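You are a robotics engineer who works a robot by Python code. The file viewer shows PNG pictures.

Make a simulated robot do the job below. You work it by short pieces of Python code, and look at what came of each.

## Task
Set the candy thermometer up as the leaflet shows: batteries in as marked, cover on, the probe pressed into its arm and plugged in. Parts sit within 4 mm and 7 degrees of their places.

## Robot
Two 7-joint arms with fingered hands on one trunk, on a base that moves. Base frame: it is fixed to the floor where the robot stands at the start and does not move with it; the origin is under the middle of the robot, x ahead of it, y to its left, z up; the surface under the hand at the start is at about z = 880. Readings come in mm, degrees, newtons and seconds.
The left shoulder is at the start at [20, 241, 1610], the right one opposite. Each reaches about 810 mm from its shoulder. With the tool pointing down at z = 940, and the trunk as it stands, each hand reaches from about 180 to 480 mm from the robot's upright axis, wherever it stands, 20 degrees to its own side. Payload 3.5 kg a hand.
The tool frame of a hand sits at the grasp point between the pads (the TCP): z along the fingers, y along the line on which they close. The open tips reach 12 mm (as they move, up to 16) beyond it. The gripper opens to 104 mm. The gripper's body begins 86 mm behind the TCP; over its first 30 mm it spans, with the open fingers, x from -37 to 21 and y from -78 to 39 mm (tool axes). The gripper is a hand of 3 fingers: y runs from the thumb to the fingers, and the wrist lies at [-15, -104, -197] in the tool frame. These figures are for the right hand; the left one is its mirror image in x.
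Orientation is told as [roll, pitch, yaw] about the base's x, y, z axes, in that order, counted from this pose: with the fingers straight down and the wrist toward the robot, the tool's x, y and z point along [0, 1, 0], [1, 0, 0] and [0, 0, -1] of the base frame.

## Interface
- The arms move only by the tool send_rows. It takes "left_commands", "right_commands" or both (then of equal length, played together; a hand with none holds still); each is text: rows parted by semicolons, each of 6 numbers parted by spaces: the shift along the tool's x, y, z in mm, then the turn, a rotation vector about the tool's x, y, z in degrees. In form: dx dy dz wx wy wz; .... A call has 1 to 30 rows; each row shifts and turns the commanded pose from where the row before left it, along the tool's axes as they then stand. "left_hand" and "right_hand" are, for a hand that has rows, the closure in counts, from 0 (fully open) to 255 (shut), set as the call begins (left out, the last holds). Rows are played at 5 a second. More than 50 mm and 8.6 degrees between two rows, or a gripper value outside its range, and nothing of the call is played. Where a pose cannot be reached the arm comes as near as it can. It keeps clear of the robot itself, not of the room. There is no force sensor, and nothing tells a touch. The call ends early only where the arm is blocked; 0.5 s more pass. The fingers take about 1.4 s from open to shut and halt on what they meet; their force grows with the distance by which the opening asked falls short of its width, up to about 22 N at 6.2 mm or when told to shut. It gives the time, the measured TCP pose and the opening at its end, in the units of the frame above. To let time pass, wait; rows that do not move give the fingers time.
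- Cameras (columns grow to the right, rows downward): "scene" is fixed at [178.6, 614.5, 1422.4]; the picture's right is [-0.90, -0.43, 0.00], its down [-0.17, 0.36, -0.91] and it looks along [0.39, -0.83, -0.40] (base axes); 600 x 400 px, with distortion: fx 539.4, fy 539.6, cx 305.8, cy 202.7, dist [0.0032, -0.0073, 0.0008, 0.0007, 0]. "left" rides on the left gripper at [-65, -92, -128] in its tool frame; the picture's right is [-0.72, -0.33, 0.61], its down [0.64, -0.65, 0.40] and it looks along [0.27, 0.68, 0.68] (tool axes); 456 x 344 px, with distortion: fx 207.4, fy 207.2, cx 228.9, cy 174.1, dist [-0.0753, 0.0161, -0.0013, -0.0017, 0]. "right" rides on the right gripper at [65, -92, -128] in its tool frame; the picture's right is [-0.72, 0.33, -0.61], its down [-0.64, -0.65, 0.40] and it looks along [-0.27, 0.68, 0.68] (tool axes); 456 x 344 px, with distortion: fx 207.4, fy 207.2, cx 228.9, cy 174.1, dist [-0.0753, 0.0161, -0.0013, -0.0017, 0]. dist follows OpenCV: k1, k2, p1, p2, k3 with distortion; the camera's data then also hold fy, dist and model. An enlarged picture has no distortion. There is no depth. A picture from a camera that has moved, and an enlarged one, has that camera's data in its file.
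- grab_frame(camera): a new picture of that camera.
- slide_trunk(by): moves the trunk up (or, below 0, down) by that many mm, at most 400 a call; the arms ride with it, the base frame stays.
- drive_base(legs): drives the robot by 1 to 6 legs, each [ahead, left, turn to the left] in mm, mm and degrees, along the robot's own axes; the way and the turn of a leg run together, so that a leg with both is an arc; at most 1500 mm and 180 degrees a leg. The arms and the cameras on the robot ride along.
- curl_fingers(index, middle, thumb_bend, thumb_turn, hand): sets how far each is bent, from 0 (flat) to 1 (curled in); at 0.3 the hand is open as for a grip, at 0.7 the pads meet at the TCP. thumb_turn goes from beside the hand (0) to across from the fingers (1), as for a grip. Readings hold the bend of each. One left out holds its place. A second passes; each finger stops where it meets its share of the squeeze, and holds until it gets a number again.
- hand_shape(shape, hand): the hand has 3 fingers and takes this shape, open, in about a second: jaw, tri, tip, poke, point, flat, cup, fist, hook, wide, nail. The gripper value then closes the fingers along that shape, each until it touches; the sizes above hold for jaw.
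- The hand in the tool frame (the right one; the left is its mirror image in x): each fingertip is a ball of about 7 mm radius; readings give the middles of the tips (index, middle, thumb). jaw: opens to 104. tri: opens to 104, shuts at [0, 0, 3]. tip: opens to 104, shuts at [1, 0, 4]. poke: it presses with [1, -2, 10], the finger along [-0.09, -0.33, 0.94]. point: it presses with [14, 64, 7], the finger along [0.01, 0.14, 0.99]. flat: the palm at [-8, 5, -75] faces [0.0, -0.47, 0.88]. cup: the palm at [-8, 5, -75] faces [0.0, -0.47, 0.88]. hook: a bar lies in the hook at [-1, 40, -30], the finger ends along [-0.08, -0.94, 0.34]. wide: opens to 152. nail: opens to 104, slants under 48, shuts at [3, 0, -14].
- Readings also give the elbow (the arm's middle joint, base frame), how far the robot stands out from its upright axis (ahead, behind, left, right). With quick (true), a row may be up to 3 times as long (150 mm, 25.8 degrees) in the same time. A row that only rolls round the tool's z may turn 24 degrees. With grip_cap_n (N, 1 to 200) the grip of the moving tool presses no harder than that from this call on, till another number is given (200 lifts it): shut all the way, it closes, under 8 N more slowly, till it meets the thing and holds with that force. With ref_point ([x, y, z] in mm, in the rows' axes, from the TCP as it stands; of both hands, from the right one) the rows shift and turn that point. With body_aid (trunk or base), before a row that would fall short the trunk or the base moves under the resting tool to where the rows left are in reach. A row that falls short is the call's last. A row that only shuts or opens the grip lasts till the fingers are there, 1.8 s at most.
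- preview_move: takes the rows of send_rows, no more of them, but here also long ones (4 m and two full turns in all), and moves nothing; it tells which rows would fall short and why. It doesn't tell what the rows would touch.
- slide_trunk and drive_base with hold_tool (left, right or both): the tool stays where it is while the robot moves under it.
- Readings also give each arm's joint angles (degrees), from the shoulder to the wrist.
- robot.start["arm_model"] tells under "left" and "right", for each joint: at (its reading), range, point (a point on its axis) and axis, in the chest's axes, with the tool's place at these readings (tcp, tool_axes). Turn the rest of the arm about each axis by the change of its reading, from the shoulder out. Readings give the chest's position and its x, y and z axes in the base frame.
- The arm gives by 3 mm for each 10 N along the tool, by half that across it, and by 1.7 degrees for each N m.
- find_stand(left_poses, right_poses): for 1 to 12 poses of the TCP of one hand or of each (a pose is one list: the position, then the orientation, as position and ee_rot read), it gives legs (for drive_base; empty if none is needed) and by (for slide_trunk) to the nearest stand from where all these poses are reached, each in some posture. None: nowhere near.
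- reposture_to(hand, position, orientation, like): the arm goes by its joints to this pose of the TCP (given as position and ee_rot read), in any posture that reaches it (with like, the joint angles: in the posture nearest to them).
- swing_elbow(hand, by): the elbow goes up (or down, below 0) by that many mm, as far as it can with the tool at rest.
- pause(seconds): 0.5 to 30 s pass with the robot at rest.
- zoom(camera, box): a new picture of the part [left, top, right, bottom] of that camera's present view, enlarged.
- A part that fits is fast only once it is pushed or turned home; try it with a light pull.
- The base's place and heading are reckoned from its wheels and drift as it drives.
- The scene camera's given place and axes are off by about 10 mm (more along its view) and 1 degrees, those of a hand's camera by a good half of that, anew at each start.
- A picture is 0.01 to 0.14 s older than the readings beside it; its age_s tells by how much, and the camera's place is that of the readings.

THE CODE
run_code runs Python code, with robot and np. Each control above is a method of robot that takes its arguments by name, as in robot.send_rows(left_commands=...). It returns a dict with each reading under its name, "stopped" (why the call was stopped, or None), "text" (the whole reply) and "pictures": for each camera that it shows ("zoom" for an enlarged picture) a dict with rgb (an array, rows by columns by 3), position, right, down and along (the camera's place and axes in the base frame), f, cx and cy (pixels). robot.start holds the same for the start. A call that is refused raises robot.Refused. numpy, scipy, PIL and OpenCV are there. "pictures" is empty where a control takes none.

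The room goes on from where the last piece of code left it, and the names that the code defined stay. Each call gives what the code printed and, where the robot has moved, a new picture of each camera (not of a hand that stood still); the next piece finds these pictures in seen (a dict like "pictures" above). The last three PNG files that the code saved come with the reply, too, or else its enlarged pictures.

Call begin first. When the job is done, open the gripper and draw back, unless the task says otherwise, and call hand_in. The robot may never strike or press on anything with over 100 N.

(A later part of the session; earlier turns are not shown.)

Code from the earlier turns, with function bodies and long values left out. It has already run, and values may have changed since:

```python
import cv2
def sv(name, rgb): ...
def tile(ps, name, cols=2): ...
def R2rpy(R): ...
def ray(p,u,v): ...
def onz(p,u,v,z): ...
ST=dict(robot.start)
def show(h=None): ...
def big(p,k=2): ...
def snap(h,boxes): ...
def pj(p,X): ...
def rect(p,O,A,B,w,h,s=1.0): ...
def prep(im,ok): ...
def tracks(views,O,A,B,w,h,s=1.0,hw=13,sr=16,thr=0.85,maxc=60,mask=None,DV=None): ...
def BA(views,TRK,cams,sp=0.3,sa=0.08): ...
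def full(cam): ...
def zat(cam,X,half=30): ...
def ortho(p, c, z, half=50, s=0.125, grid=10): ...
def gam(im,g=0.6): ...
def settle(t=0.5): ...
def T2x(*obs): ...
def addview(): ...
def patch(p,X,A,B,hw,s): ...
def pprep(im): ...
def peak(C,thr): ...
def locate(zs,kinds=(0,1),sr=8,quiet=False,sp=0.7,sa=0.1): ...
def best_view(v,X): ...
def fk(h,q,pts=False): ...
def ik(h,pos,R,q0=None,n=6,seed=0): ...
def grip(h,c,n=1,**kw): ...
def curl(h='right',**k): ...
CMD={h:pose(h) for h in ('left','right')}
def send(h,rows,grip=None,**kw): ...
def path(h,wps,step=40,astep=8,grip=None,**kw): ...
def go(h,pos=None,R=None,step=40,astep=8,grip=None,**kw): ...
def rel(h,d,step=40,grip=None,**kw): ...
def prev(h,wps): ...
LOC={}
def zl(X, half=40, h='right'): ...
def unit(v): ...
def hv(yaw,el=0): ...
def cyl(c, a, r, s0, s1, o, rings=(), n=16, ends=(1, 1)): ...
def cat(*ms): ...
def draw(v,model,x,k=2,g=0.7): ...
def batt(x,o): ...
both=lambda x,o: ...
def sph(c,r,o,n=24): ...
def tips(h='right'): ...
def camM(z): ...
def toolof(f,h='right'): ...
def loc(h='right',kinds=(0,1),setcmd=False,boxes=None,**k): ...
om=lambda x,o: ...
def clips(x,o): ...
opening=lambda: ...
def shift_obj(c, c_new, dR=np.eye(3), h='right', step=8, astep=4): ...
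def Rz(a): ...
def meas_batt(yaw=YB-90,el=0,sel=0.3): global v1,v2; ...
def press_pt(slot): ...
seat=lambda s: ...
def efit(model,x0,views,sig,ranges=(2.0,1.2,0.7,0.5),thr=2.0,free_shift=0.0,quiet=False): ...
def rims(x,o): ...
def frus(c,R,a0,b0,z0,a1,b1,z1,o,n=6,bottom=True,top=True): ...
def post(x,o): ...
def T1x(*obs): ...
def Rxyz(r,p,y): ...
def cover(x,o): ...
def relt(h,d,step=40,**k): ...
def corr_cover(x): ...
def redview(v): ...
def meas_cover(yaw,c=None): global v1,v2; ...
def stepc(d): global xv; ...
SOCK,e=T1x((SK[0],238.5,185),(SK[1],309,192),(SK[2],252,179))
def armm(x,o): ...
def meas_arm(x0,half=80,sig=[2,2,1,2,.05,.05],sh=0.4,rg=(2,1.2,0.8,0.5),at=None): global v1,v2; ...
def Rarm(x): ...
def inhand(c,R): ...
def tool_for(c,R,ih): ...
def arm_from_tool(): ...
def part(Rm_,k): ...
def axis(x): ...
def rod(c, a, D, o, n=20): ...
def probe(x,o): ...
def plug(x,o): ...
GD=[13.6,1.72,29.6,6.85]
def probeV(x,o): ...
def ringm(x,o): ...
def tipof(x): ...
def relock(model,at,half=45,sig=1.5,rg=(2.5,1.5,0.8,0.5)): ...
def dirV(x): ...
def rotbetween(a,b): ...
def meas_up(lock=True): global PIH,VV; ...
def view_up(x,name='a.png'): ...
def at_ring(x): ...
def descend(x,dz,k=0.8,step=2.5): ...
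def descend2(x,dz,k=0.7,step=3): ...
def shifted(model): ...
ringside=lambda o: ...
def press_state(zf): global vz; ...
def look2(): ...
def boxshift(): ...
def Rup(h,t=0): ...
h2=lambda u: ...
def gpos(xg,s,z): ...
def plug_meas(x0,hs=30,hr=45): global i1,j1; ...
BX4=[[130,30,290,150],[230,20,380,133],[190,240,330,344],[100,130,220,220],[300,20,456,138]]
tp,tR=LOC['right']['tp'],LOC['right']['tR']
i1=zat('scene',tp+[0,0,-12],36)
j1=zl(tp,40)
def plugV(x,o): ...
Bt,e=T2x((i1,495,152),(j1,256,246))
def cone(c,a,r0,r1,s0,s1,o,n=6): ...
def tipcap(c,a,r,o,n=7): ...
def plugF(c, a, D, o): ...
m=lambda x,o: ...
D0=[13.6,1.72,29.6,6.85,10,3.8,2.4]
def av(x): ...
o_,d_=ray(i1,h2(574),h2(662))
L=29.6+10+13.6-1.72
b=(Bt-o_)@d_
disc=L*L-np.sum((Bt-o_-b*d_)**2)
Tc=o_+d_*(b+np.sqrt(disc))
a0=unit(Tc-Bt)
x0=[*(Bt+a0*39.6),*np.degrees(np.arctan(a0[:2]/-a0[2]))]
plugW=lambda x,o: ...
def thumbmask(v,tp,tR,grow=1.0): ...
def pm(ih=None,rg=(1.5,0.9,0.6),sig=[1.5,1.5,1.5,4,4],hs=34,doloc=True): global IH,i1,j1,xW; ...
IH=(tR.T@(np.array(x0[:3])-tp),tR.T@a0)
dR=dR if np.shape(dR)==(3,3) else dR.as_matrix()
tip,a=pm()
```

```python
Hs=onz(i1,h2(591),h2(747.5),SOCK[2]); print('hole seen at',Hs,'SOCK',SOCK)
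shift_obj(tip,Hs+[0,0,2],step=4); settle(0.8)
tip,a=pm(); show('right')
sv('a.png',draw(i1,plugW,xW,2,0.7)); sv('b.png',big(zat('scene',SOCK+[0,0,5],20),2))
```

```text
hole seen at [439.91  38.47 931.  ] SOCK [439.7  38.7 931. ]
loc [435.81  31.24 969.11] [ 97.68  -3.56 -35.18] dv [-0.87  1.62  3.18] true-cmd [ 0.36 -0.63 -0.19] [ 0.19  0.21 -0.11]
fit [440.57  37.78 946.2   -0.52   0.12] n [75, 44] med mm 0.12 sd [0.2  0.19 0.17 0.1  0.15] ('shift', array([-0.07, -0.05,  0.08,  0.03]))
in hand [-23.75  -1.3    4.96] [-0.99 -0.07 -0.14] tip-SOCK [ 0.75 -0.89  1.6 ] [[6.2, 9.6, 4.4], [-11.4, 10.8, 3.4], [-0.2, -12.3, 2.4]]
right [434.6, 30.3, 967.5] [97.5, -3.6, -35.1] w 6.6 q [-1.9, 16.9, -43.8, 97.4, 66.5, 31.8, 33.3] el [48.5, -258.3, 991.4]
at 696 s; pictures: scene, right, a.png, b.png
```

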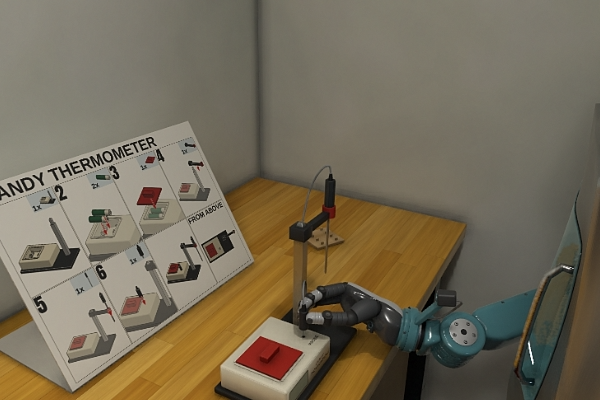

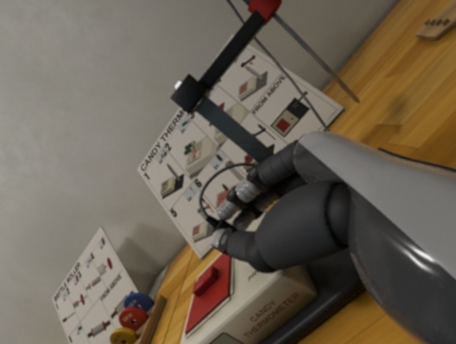

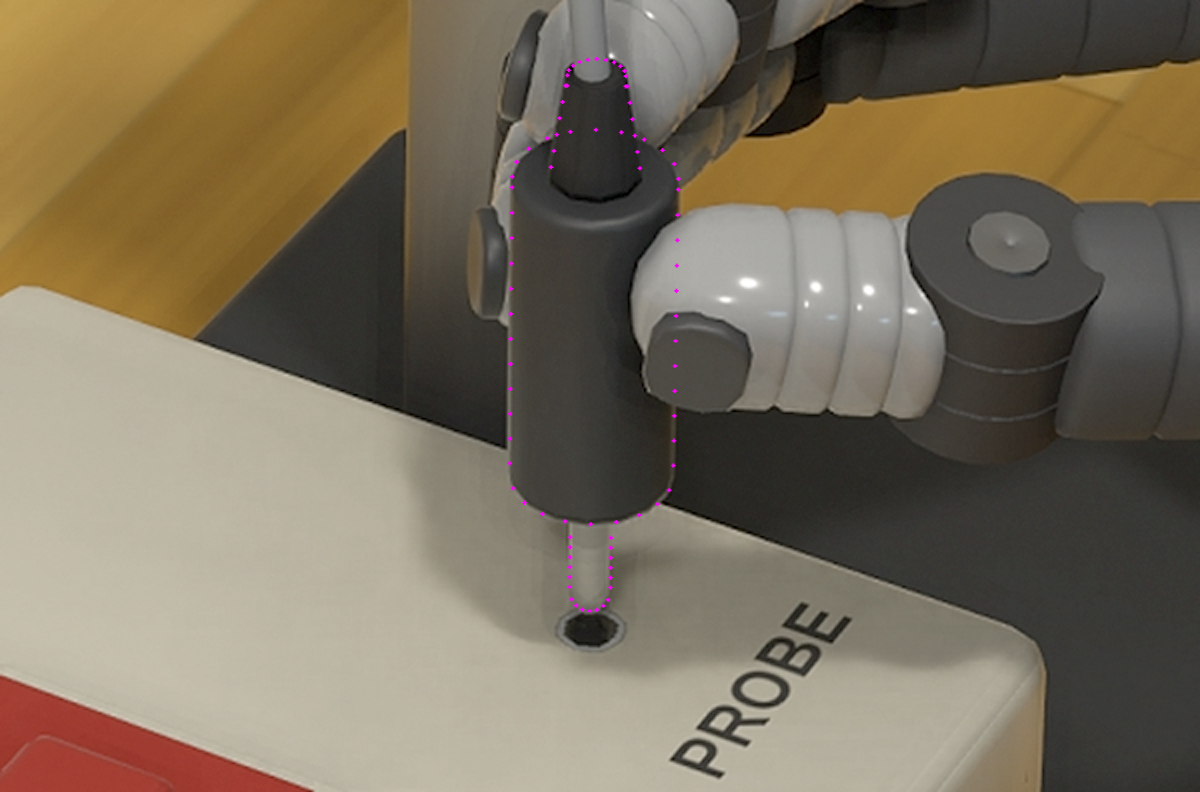

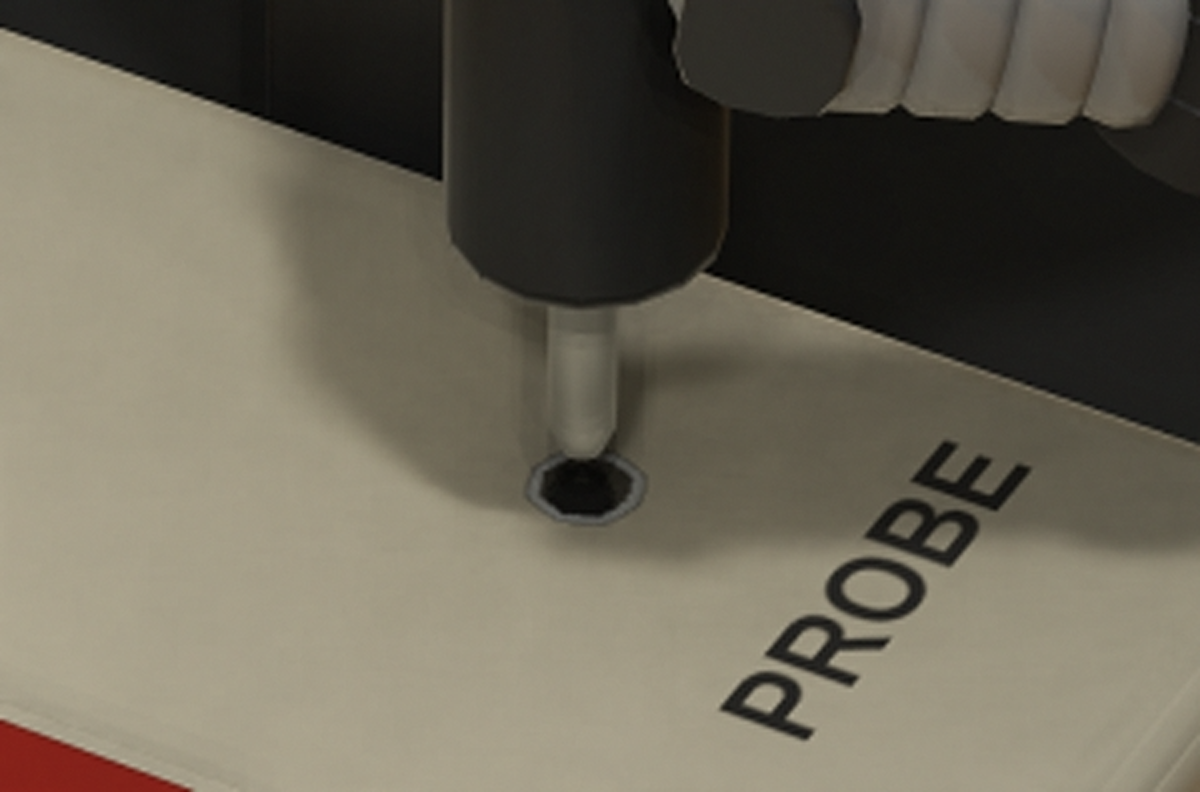

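```python
ims=[]
shift_obj(tip,Hs+[0,0,0.8],step=2); settle(0.6); tip,a=pm(); ims.append(zat('scene',SOCK+[0,0,8],22))
for k in range(2):
    rel('right',[0,0,-2],step=2); settle(0.6); tip,a=pm(); ims.append(zat('scene',SOCK+[0,0,8],22))
tile([gam(i['rgb'],0.7) for i in ims],'a.png',2)
```

```text
loc [435.44  32.11 968.2 ] [ 97.68  -3.55 -35.17] dv [0.39 0.36 1.91] true-cmd [ 0.53 -0.42 -0.3 ] [ 0.19  0.22 -0.1 ]
fit [440.11  38.7  945.25  -0.57   0.24] n [75, 44] med mm 0.11 sd [0.2  0.19 0.17 0.1  0.15] ('shift', array([-0.09, -0.03,  0.09,  0.01]))
in hand [-23.78  -1.4    4.95] [-0.99 -0.07 -0.14] tip-SOCK [0.28 0.06 0.65] [[6.2, 9.6, 4.4], [-11.4, 10.8, 3.4], [-0.2, -12.3, 2.4]]
loc [435.41  31.99 966.15] [ 97.69  -3.54 -35.15] dv [0.6  0.69 0.83] true-cmd [ 0.5  -0.53 -0.34] [ 0.2   0.22 -0.08]
fit [439.9   38.91 943.29  -1.27   0.91] n [75, 42] med mm 0.1 sd [0.2  0.19 0.17 0.1  0.16] ('shift', array([-0.04, -0.01,  0.05, -0.  ]))
in hand [-23.69  -1.73   5.11] [-0.99 -0.09 -0.13] tip-SOCK [-0.11  0.42 -1.3 ] [[6.2, 9.6, 4.4], [-11.7, 10.0, 4.0], [-0.2, -12.3, 2.4]]
loc [434.64  31.46 964.2 ] [ 97.73  -3.56 -35.17] dv [0.09 0.4  1.36] true-cmd [-0.27 -1.06 -0.29] [ 0.22  0.18 -0.09]
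fit [439.55  38.79 941.99  -0.26   1.91] n [73, 44] med mm 0.12 sd [0.21 0.19 0.17 0.11 0.17] ('shift', array([-0.08, -0.05,  0.07,  0.02]))
in hand [-23.14  -1.59   5.76] [-0.99 -0.09 -0.11] tip-SOCK [-0.21  0.54 -2.6 ] [[6.2, 9.6, 4.4], [-11.7, 10.0, 4.0], [-0.2, -12.3, 2.4]]
at 701 s; pictures: scene, right, a.png
```

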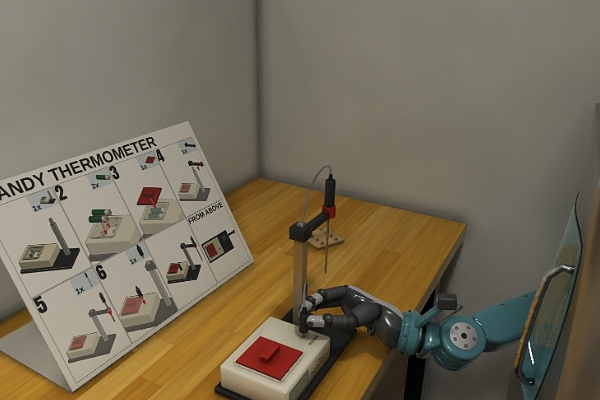

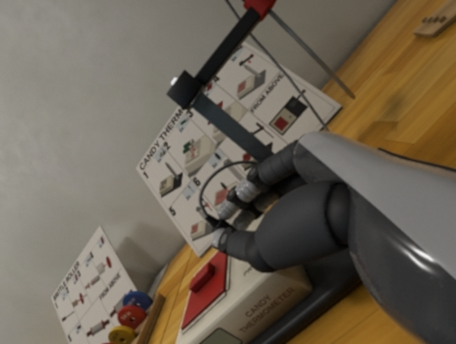

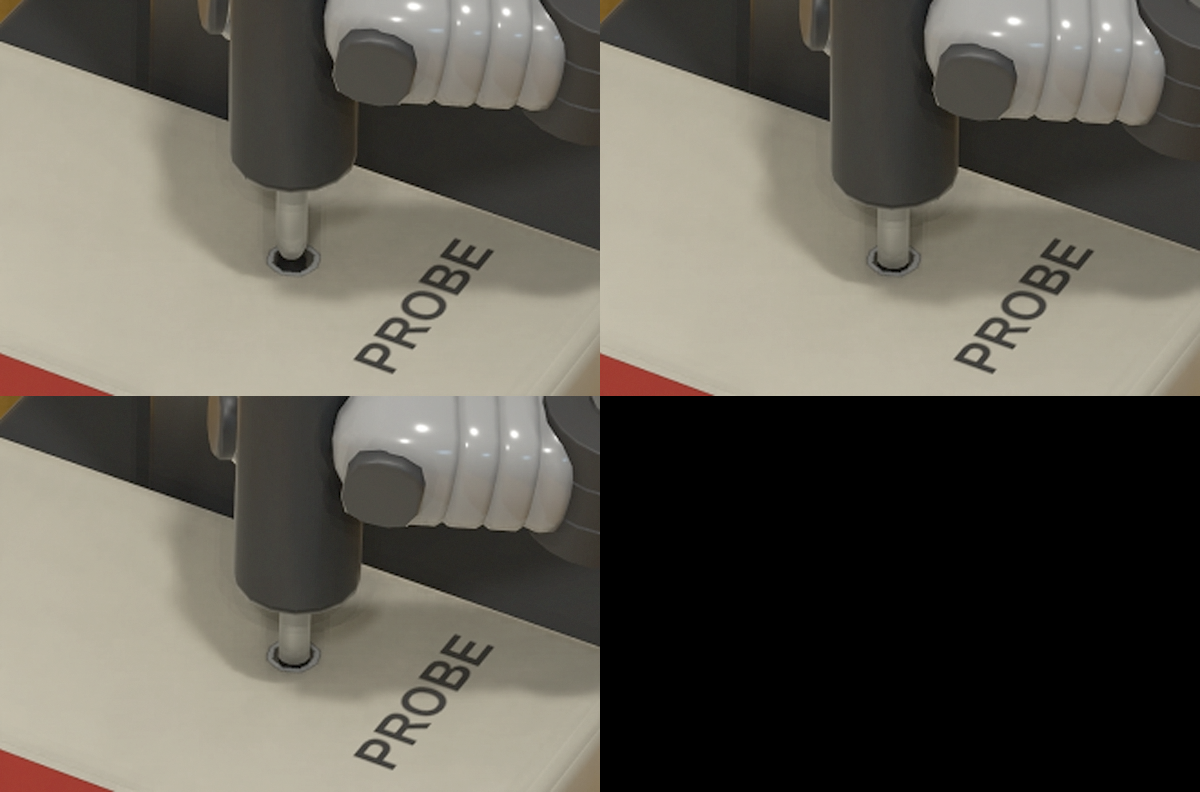

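```python
ims=[]
def stepin(dz,gain=0.7):
    global tip,a
    corr=np.clip(a[:2]*35*gain,-1,1)
    rel('right',[corr[0],corr[1],-dz],step=2); settle(0.6); tip,a=pm(); ims.append(zat('scene',SOCK+[0,0,16],30))
for dz in (1,2,2,2): stepin(dz)
tile([gam(i['rgb'],0.7) for i in ims],'a.png',2)
```

```text
loc [434.97  32.85 963.65] [ 97.72  -3.54 -35.17] dv [ 0.63 -0.2   1.17] true-cmd [ 0.18 -0.49  0.15] [ 0.22  0.2  -0.1 ]
fit [439.84  39.36 941.51  -1.09  -0.45] n [75, 43] med mm 0.12 sd [0.2  0.19 0.17 0.1  0.15] ('shift', array([-0.02,  0.02,  0.02, -0.04]))
in hand [-23.    -1.14   5.09] [-0.99 -0.07 -0.15] tip-SOCK [-0.12  0.55 -3.09] [[5.6, 9.8, 3.9], [-11.2, 11.0, 3.9], [-0.2, -12.3, 2.4]]
loc [434.94  32.3  961.02] [ 97.68  -3.6  -35.15] dv [-0.42  0.84  1.13] true-cmd [ 0.6  -0.85 -0.48] [ 0.16  0.18 -0.08]
fit [440.65  38.57 939.95   0.77  -2.07] n [52, 23] med mm 0.15 sd [0.21 0.2  0.18 0.12 0.2 ] ('shift', array([-0.01,  0.07, -0.03, -0.08]))
in hand [-22.03  -0.27   5.52] [-0.99 -0.03 -0.15] tip-SOCK [ 1.13 -0.62 -4.64] [[5.1, 5.6, 2.1], [-10.9, 9.2, 4.0], [0.4, -6.1, 1.1]]
loc [434.57  31.83 959.63] [ 97.7   -3.59 -35.17] dv [0.71 0.92 1.81] true-cmd [-0.09 -0.44  0.14] [ 0.18  0.17 -0.1 ]
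fit [440.79  38.27 939.6    1.93  -3.17] n [56, 27] med mm 0.16 sd [0.21 0.19 0.17 0.11 0.18] ('shift', array([ 0.03,  0.27, -0.13, -0.27]))
in hand [-21.08   0.11   6.08] [-0.99 -0.   -0.16] tip-SOCK [ 1.55 -1.18 -4.97] [[5.1, 5.6, 2.1], [-10.9, 9.2, 4.0], [0.2, -7.8, 1.1]]
loc [436.26  30.23 956.86] [ 97.69  -3.57 -35.13] dv [-1.05  0.09  0.9 ] true-cmd [ 0.78 -1.03 -0.63] [ 0.18  0.2  -0.06]
fit [442.33  35.54 937.02   2.35  -5.47] n [51, 23] med mm 0.15 sd [0.21 0.2  0.18 0.12 0.2 ] ('shift', array([ 0.  , -0.04,  0.01,  0.03]))
in hand [-20.79   0.67   5.1 ] [-0.98  0.03 -0.19] tip-SOCK [ 3.19 -4.45 -7.51] [[5.1, 5.6, 2.1], [-11.2, 7.2, 3.1], [0.2, -7.8, 1.1]]
at 709 s; pictures: scene, right, a.png
```

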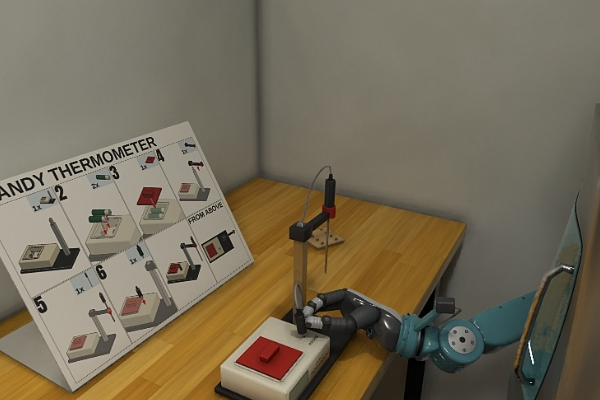

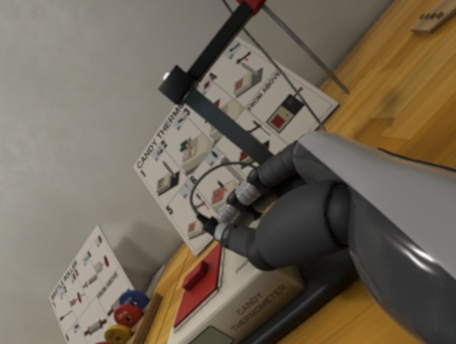

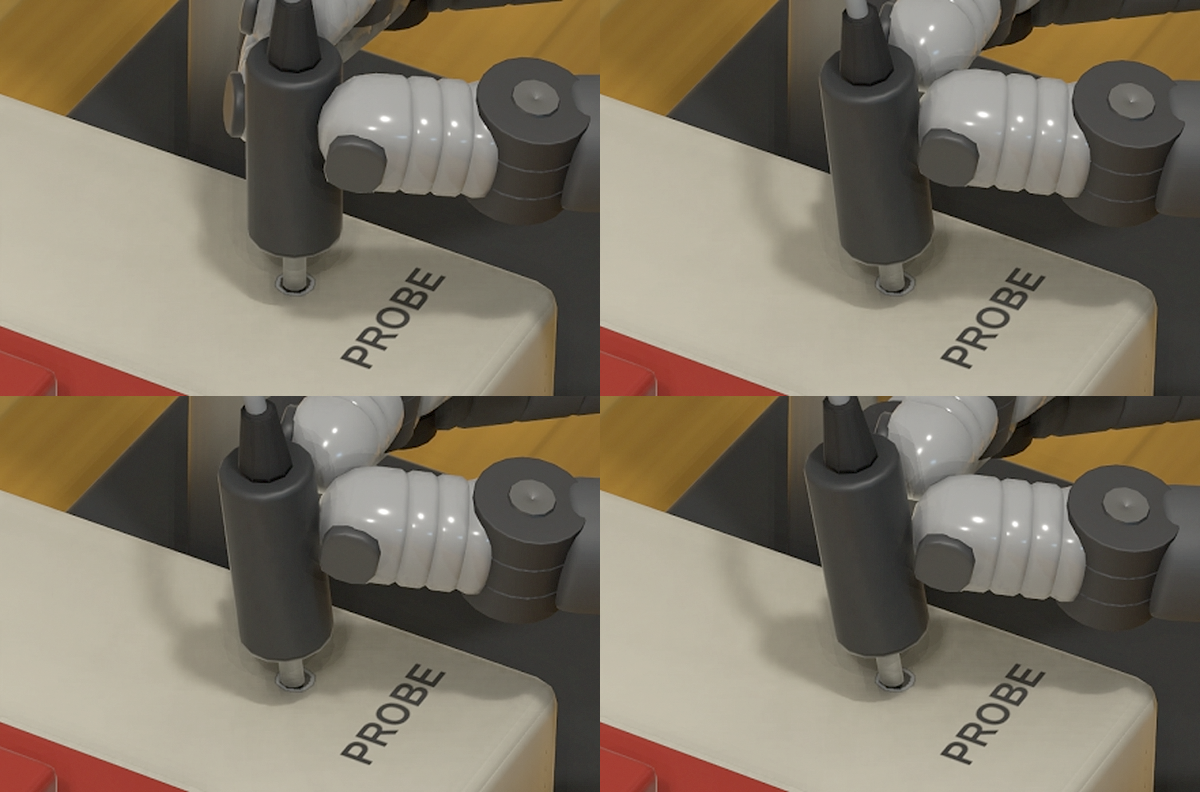

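```python
loc(boxes=BX4,sp=1.5,sa=0.2); tp,tR=LOC['right']['tp'],LOC['right']['tR']
i1=zat('scene',SOCK+[0,0,24],38); j1=zl(SOCK+[3,3,35],40)
sv('a.png',gam(big(i1,2),0.6)); sv('b.png',gam(big(j1,2),0.6))
```

```text
loc [436.26  30.24 956.88] [ 97.69  -3.57 -35.13] dv [-1.05  0.11  1.03] true-cmd [ 0.77 -1.02 -0.61] [ 0.19  0.2  -0.06]
at 710 s; pictures: scene, a.png, b.png
```

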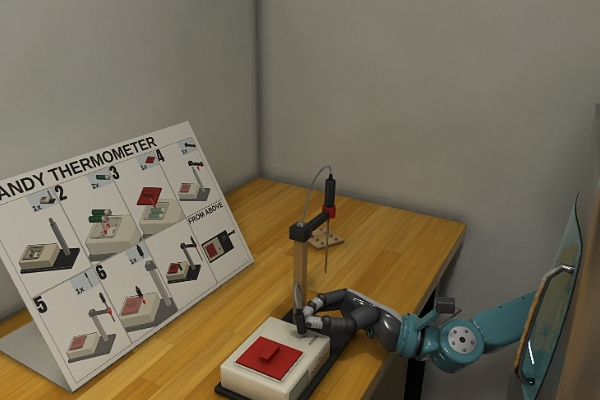

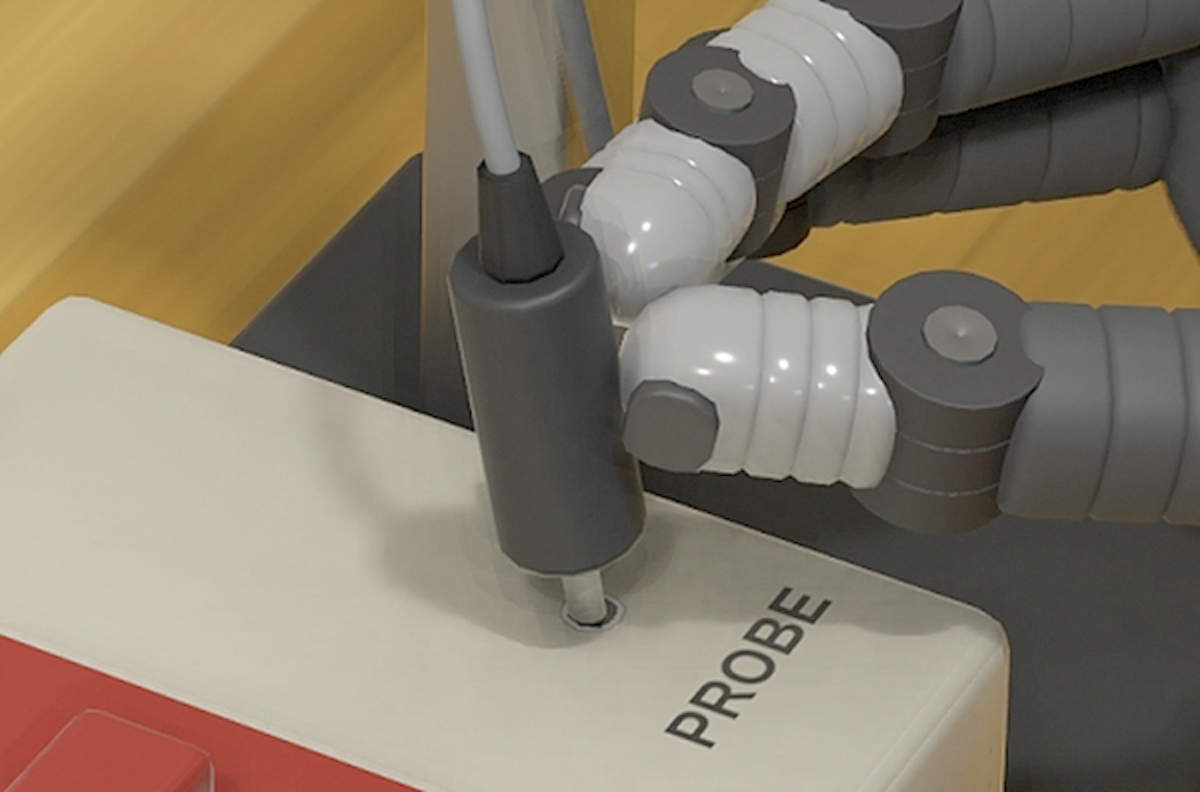

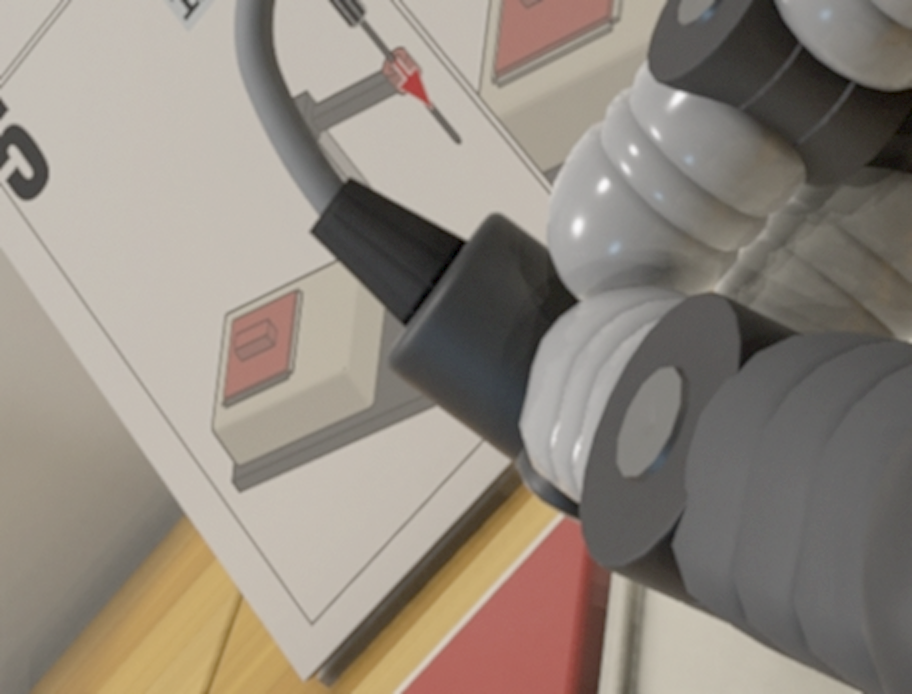

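```python
Bt,e=T2x((i1,504,168),(j1,333,207)); print('boot top',Bt,e,tR.T@(Bt-tp))
a0=unit(Hs-Bt); x0=[*(Bt+a0*39.6),*np.degrees(np.arctan(a0[:2]/-a0[2]))]; print(np.round(x0,2),'depth',53.2-np.linalg.norm(Hs-Bt))
for v in (i1,j1): v['mask']=thumbmask(v,tp,tR)
xW=efit(plugW,x0,[i1,j1],[1,1,1,3,3],ranges=(1,0.6),thr=1.5,free_shift=0.2); a=av(xW)
IH=(tR.T@(xW[:3]-tp),tR.T@a); print(IH, 'tip',xW[:3]+a*13.6-Hs)
for s in (10,20,28): print(s,tR.T@(xW[:3]-a*s-tp))
sv('a.png',draw(i1,plugW,xW,2,0.55)); sv('b.png',draw(j1,plugW,xW,2,0.55))
```

```text
boot top [447.5  43.  979.9] [0.04, 0.04] [20.39  3.28 19.81]
[441.45  39.39 940.93  -8.82  -5.3 ] depth 3.507766803425305
fit [441.42  40.22 941.08  -8.75  -3.97] n [75, 43] med mm 0.08 sd [0.2  0.19 0.17 0.14 0.19] ('shift', array([-0.03,  0.05, -0.02, -0.02]))
(array([-17.02,  -2.5 ,   8.93]), array([-0.95, -0.15, -0.27])) tip [-0.56  0.82 -3.33]
10 [-7.52 -1.04 11.66]
20 [ 1.99  0.42 14.39]
28 [ 9.6   1.58 16.57]
at 710 s; pictures: a.png, b.png
```

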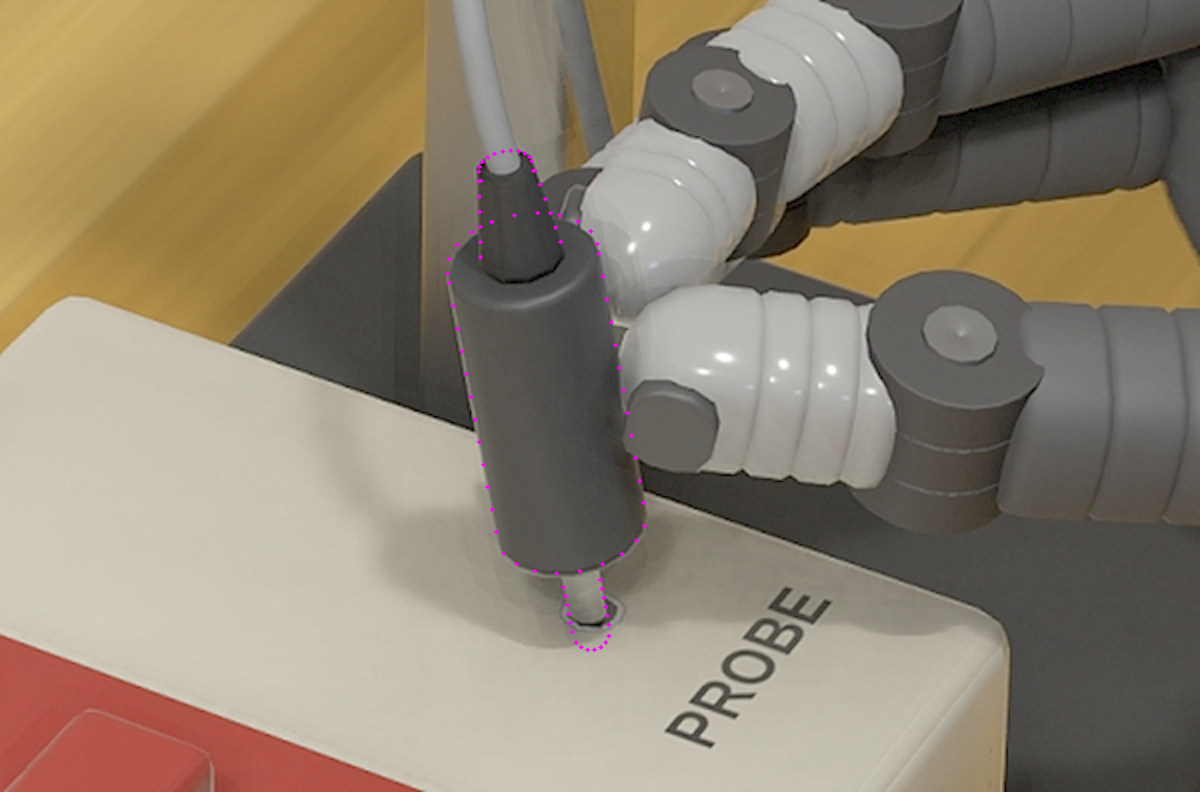

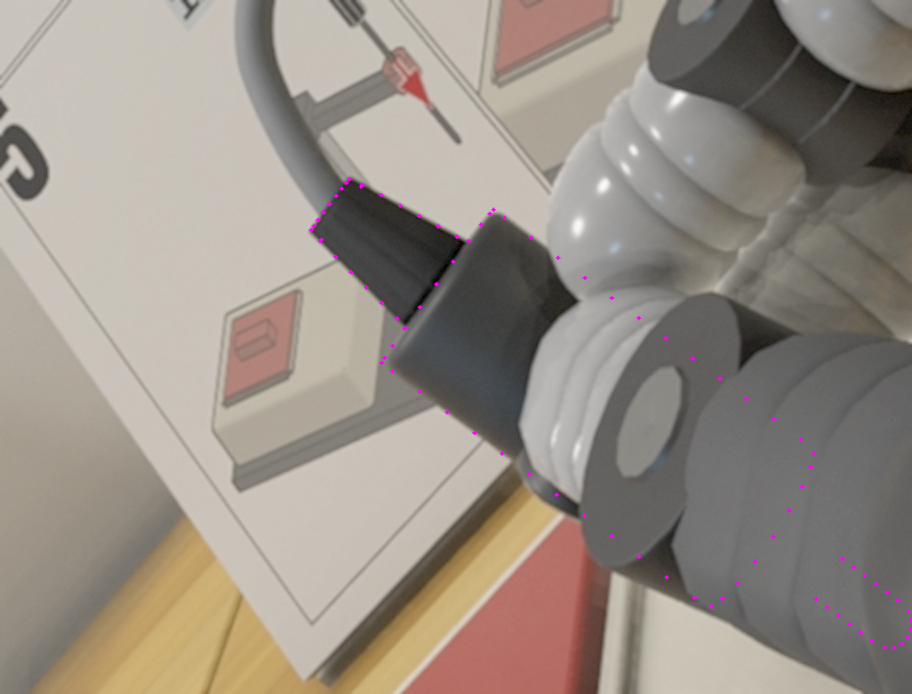

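```python
grip('right',180); settle(0.7)
tip,a=pm(rg=(3,2,1,0.6),sig=[1,1,1,5,5],hs=38)
sv('a.png',draw(i1,plugW,xW,2,0.55)); sv('b.png',draw(j1,plugW,xW,2,0.55))
```

```text
180 31.0 [[6.3, 22.7, 3.8], [-11.6, 21.6, 4.1], [-0.2, -23.1, 3.0]] [0.58, 0.59, 0.58, 1.0]
loc [436.67  30.58 956.83] [ 97.69  -3.57 -35.15] dv [-1.16 -0.01  0.98] true-cmd [ 1.18 -0.69 -0.67] [ 0.18  0.2  -0.07]
fit [441.    39.51 941.5   -8.04  -3.93] n [71, 58] med mm 0.14 sd [0.19 0.18 0.17 0.11 0.12] ('shift', array([-0.18, -0.09,  0.12,  0.01]))
in hand [-16.37  -2.55   7.68] [-0.95 -0.14 -0.27] tip-SOCK [-0.59 -0.11 -2.94] [[6.3, 22.7, 3.8], [-11.6, 21.6, 4.1], [-0.1, -22.4, 3.0]]
at 712 s; pictures: scene, right, a.png, b.png
```

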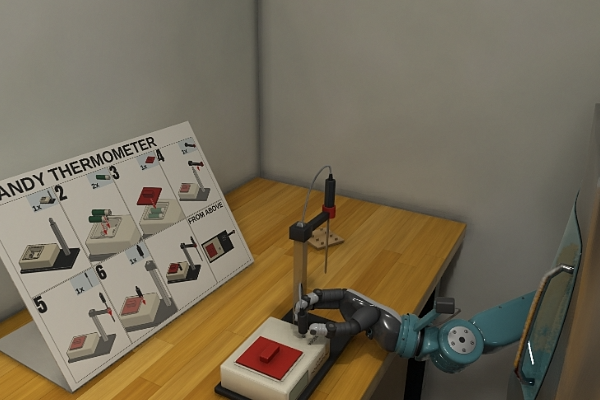

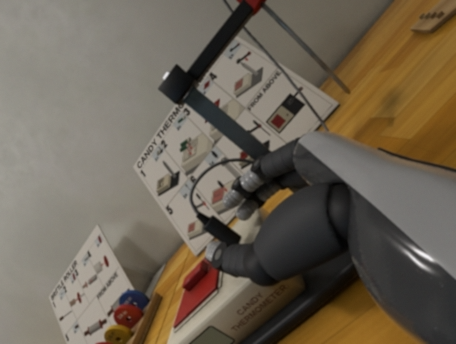

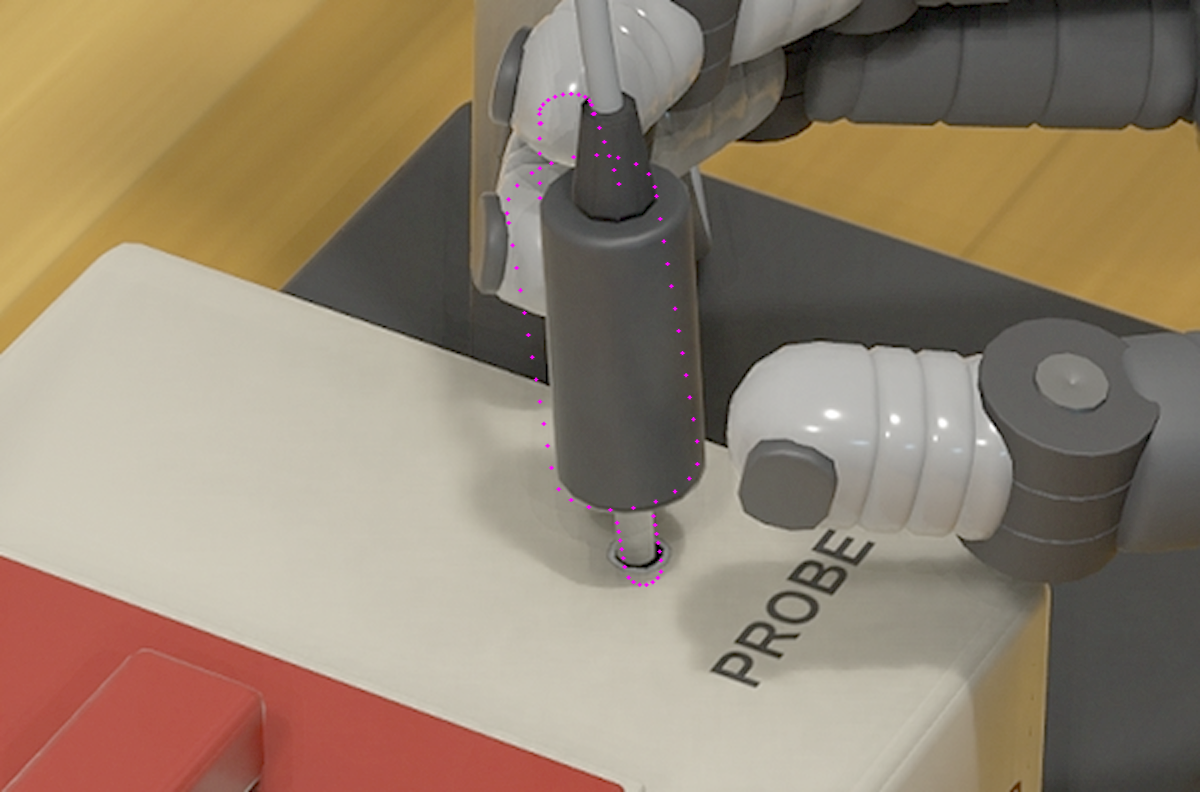

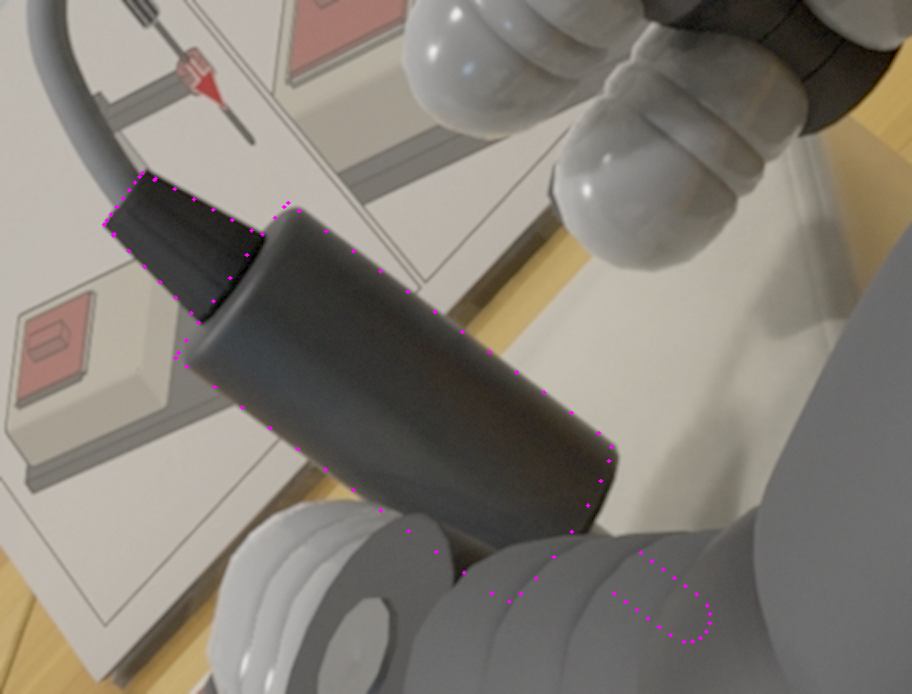

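```python
tp,tR=LOC['right']['tp'],LOC['right']['tR']
Bt,e=T2x((i1,608,106),(j1,126,198)); print('boot top',Bt,e)
a0=unit(Hs-Bt); x0=[*(Bt+a0*39.6),*np.degrees(np.arctan(a0[:2]/-a0[2]))]; print(np.round(x0,2),'depth',53.2-np.linalg.norm(Hs-Bt))
xW=efit(plugW,x0,[i1,j1],[1,1,1,3,3],ranges=(1,0.6),thr=1.5,free_shift=0.2); a=av(xW); xS=xW.copy()
def side_pose(xW,s,zt,yt=0.6,h=55):
    a=av(xW); x=-a; z=hv(h); z=unit(z-x*(z@x)); R=np.stack([x,np.cross(z,x),z],1)
    return xW[:3]-R@np.array([-s,yt,zt]),R
pS,RS=side_pose(xS,22,3.2); print(pS,R2rpy(RS),'now',tp,R2rpy(tR))
CMD['right']=(tp,tR)
go('right',pS-RS[:,2]*4,RS,step=3,astep=2); settle(0.7)
loc(boxes=BX4,sp=1.5,sa=0.2); tp,tR=LOC['right']['tp'],LOC['right']['tR']
IH=(tR.T@(xS[:3]-tp),tR.T@av(xS)); tip,a=pm(doloc=False,rg=(1,0.6),hs=38)
sv('a.png',draw(i1,plugW,xW,2,0.55)); sv('b.png',draw(j1,plugW,xW,2,0.55)); show('right')
```

```text
boot top [443.1  40.5 981. ] [0.0, 0.0]
[440.58  38.89 941.51  -3.65  -2.33] depth 3.057309588910769
fit [440.37  39.38 941.47  -3.49  -1.56] n [78, 59] med mm 0.09 sd [0.18 0.18 0.17 0.09 0.11] ('shift', array([-0.14,  0.06,  0.07, -0.07]))
[439.4   37.7  963.62] [ 86.72   1.97 -35.  ] now [436.67  30.58 956.83] [ 97.69  -3.57 -35.15]
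loc [437.93  34.87 963.6 ] [ 86.91   1.77 -35.27] dv [-0.46  0.72  1.24] true-cmd [ 0.82  0.44 -0.25] [ 0.04 -0.27 -0.28]
fit [440.39  39.55 941.48  -3.46  -1.48] n [75, 63] med mm 0.1 sd [0.18 0.18 0.18 0.09 0.1 ] ('shift', array([-0.11, -0.02,  0.1 ,  0.03]))
in hand [-21.82  -0.01   6.42] [-1. -0. -0.] tip-SOCK [-0.13  0.5  -3.09] [[6.3, 22.7, 3.8], [-11.6, 21.6, 4.1], [-0.1, -22.4, 3.0]]
right [437.4, 31.6, 962.4] [86.7, 1.9, -35.2] w 30.6 q [-10.3, 8.8, -32.0, 107.2, 104.2, 16.1, -14.5] el [7.0, -222.6, 991.0]
at 715 s; pictures: scene, right, a.png, b.png
```

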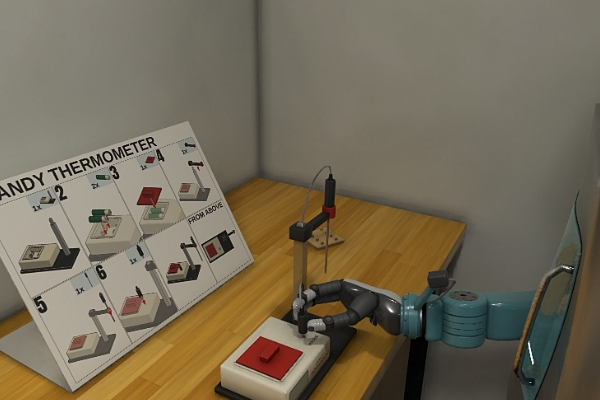

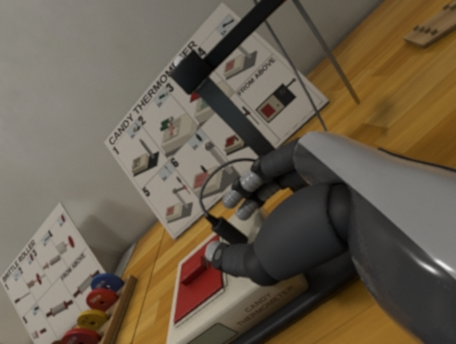

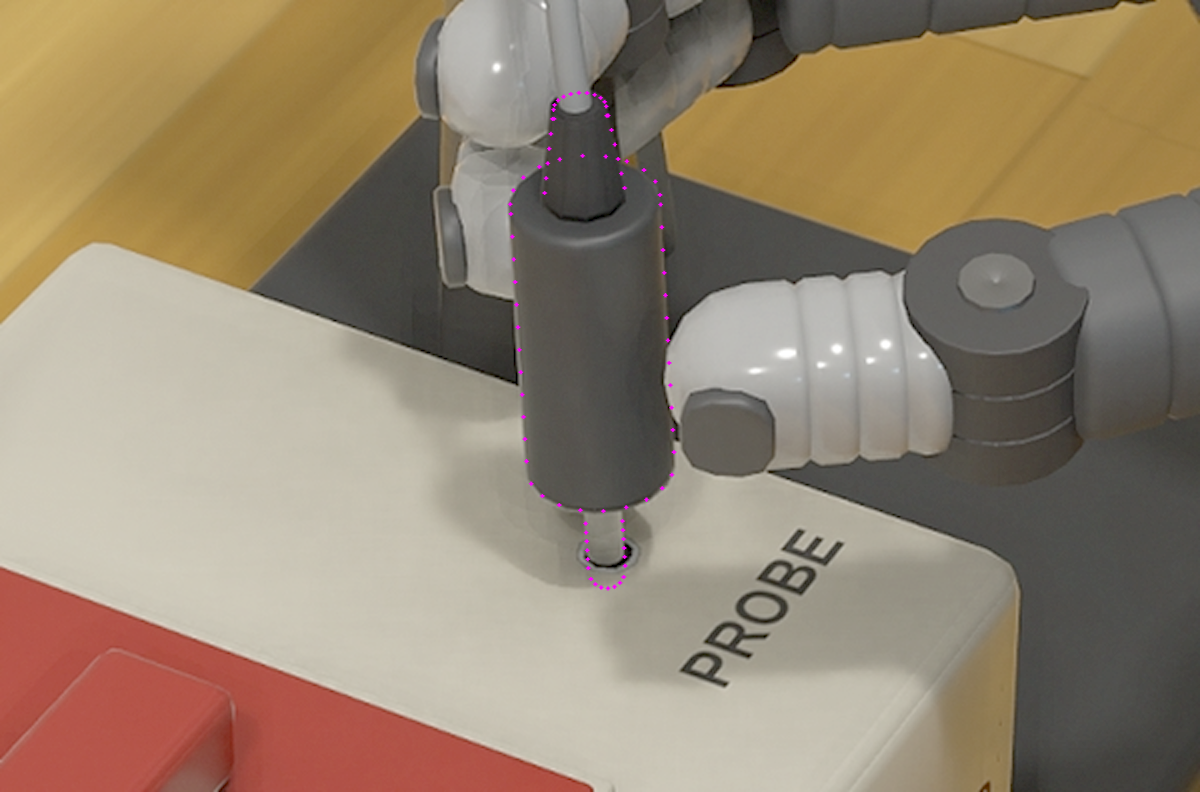

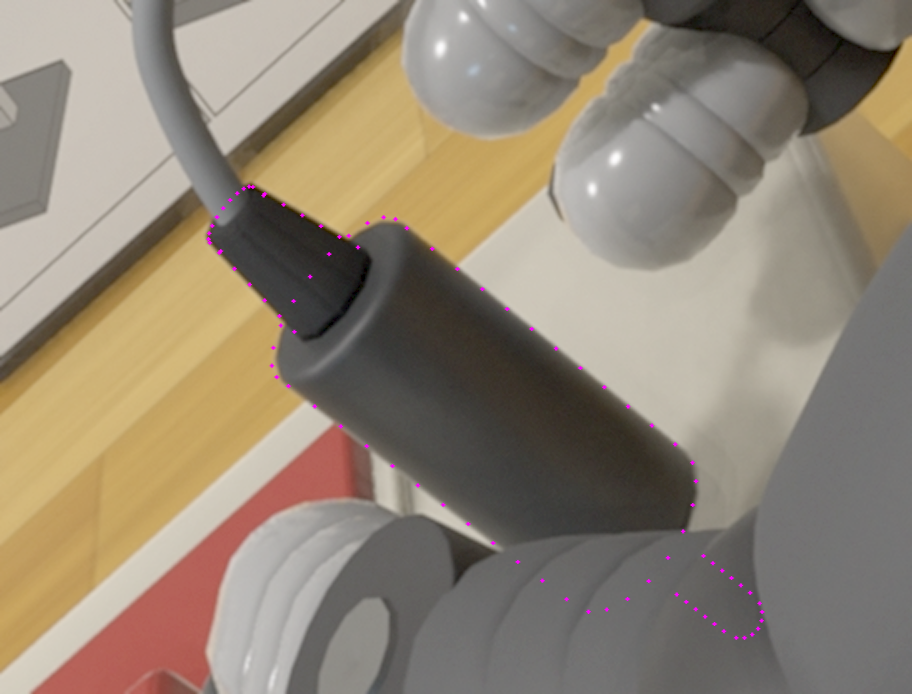

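```python
X,e=T2x((i1,512,72),(j1,492,50)); print(tR.T@(X-tp),e)
X,e=T2x((i1,527,225),(j1,645,180)); print(tR.T@(X-tp),e)
m=lambda x,o: tips()(x,o)
sv('a.png',draw(i1,m,0,2,0.55)); sv('b.png',draw(j1,m,0,2,0.55))
```

```text
[ 6.53 22.99  1.99] [0.07, 0.07]
[-10.24  22.43   1.64] [0.2, 0.2]
at 715 s; pictures: a.png, b.png
```

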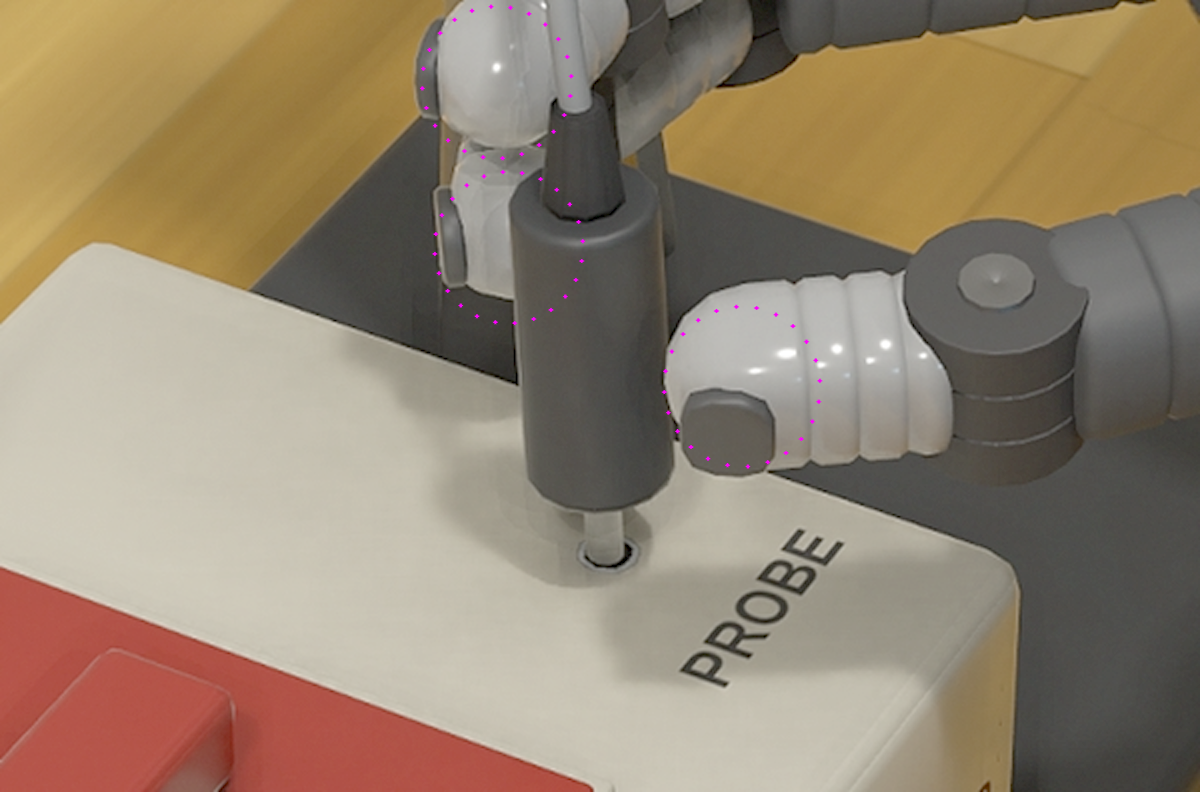

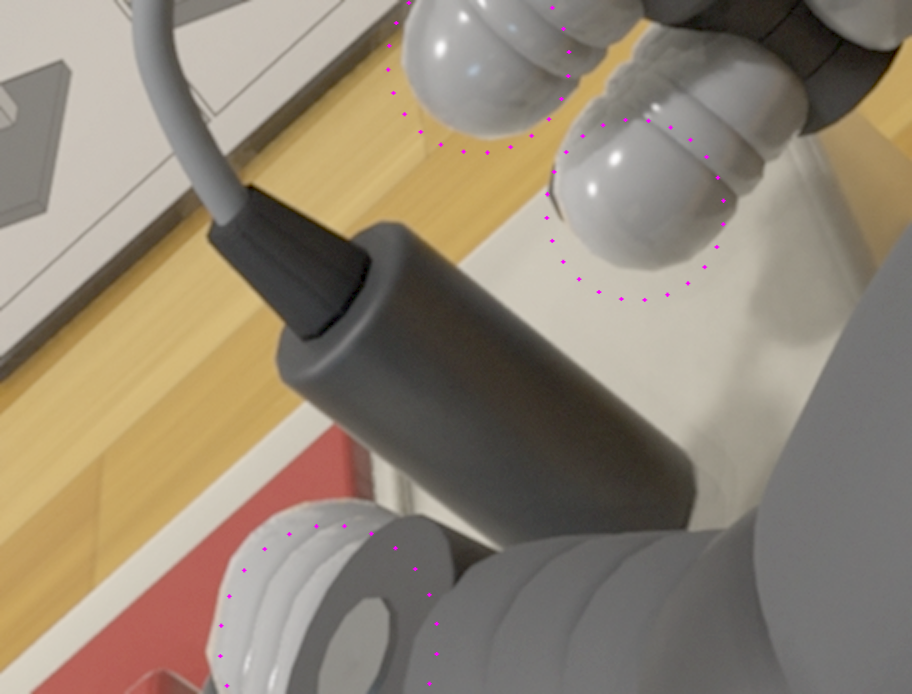

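```python
xS=xW.copy(); pS,RS=side_pose(xS,21,2.0,yt=0.5)
go('right',CMD['right'][0]+(pS-tp),None,step=2); grip('right',204); settle(0.5)
loc(boxes=BX4,sp=1.5,sa=0.2); tp,tR=LOC['right']['tp'],LOC['right']['tR']
IH=(tR.T@(xS[:3]-tp),tR.T@av(xS)); tip,a=pm(doloc=False,rg=(1,0.6),hs=38)
sv('a.png',draw(i1,plugW,xW,2,0.55)); sv('b.png',draw(j1,plugW,xW,2,0.55))
```

```text
204 21.2 [[6.1, 13.9, 3.2], [-10.7, 16.3, 2.5], [0.9, -11.7, 1.2]] [0.66, 0.64, 0.63, 1.0]
loc [439.86  38.36 962.72] [ 86.89   1.78 -35.25] dv [0.3  0.78 1.11] true-cmd [ 0.58  0.07 -0.09] [ 0.03 -0.25 -0.26]
fit [440.57  38.9  941.9   -2.22  -3.18] n [68, 43] med mm 0.16 sd [0.2  0.18 0.18 0.1  0.12] ('shift', array([-0.15, -0.12,  0.14,  0.08]))
in hand [-20.72   0.92   1.97] [-1.    0.03 -0.01] tip-SOCK [ 0.34 -0.56 -2.67] [[6.2, 16.9, 3.8], [-11.4, 17.7, 4.4], [0.1, -19.7, 3.2]]
at 718 s; pictures: scene, right, a.png, b.png
```

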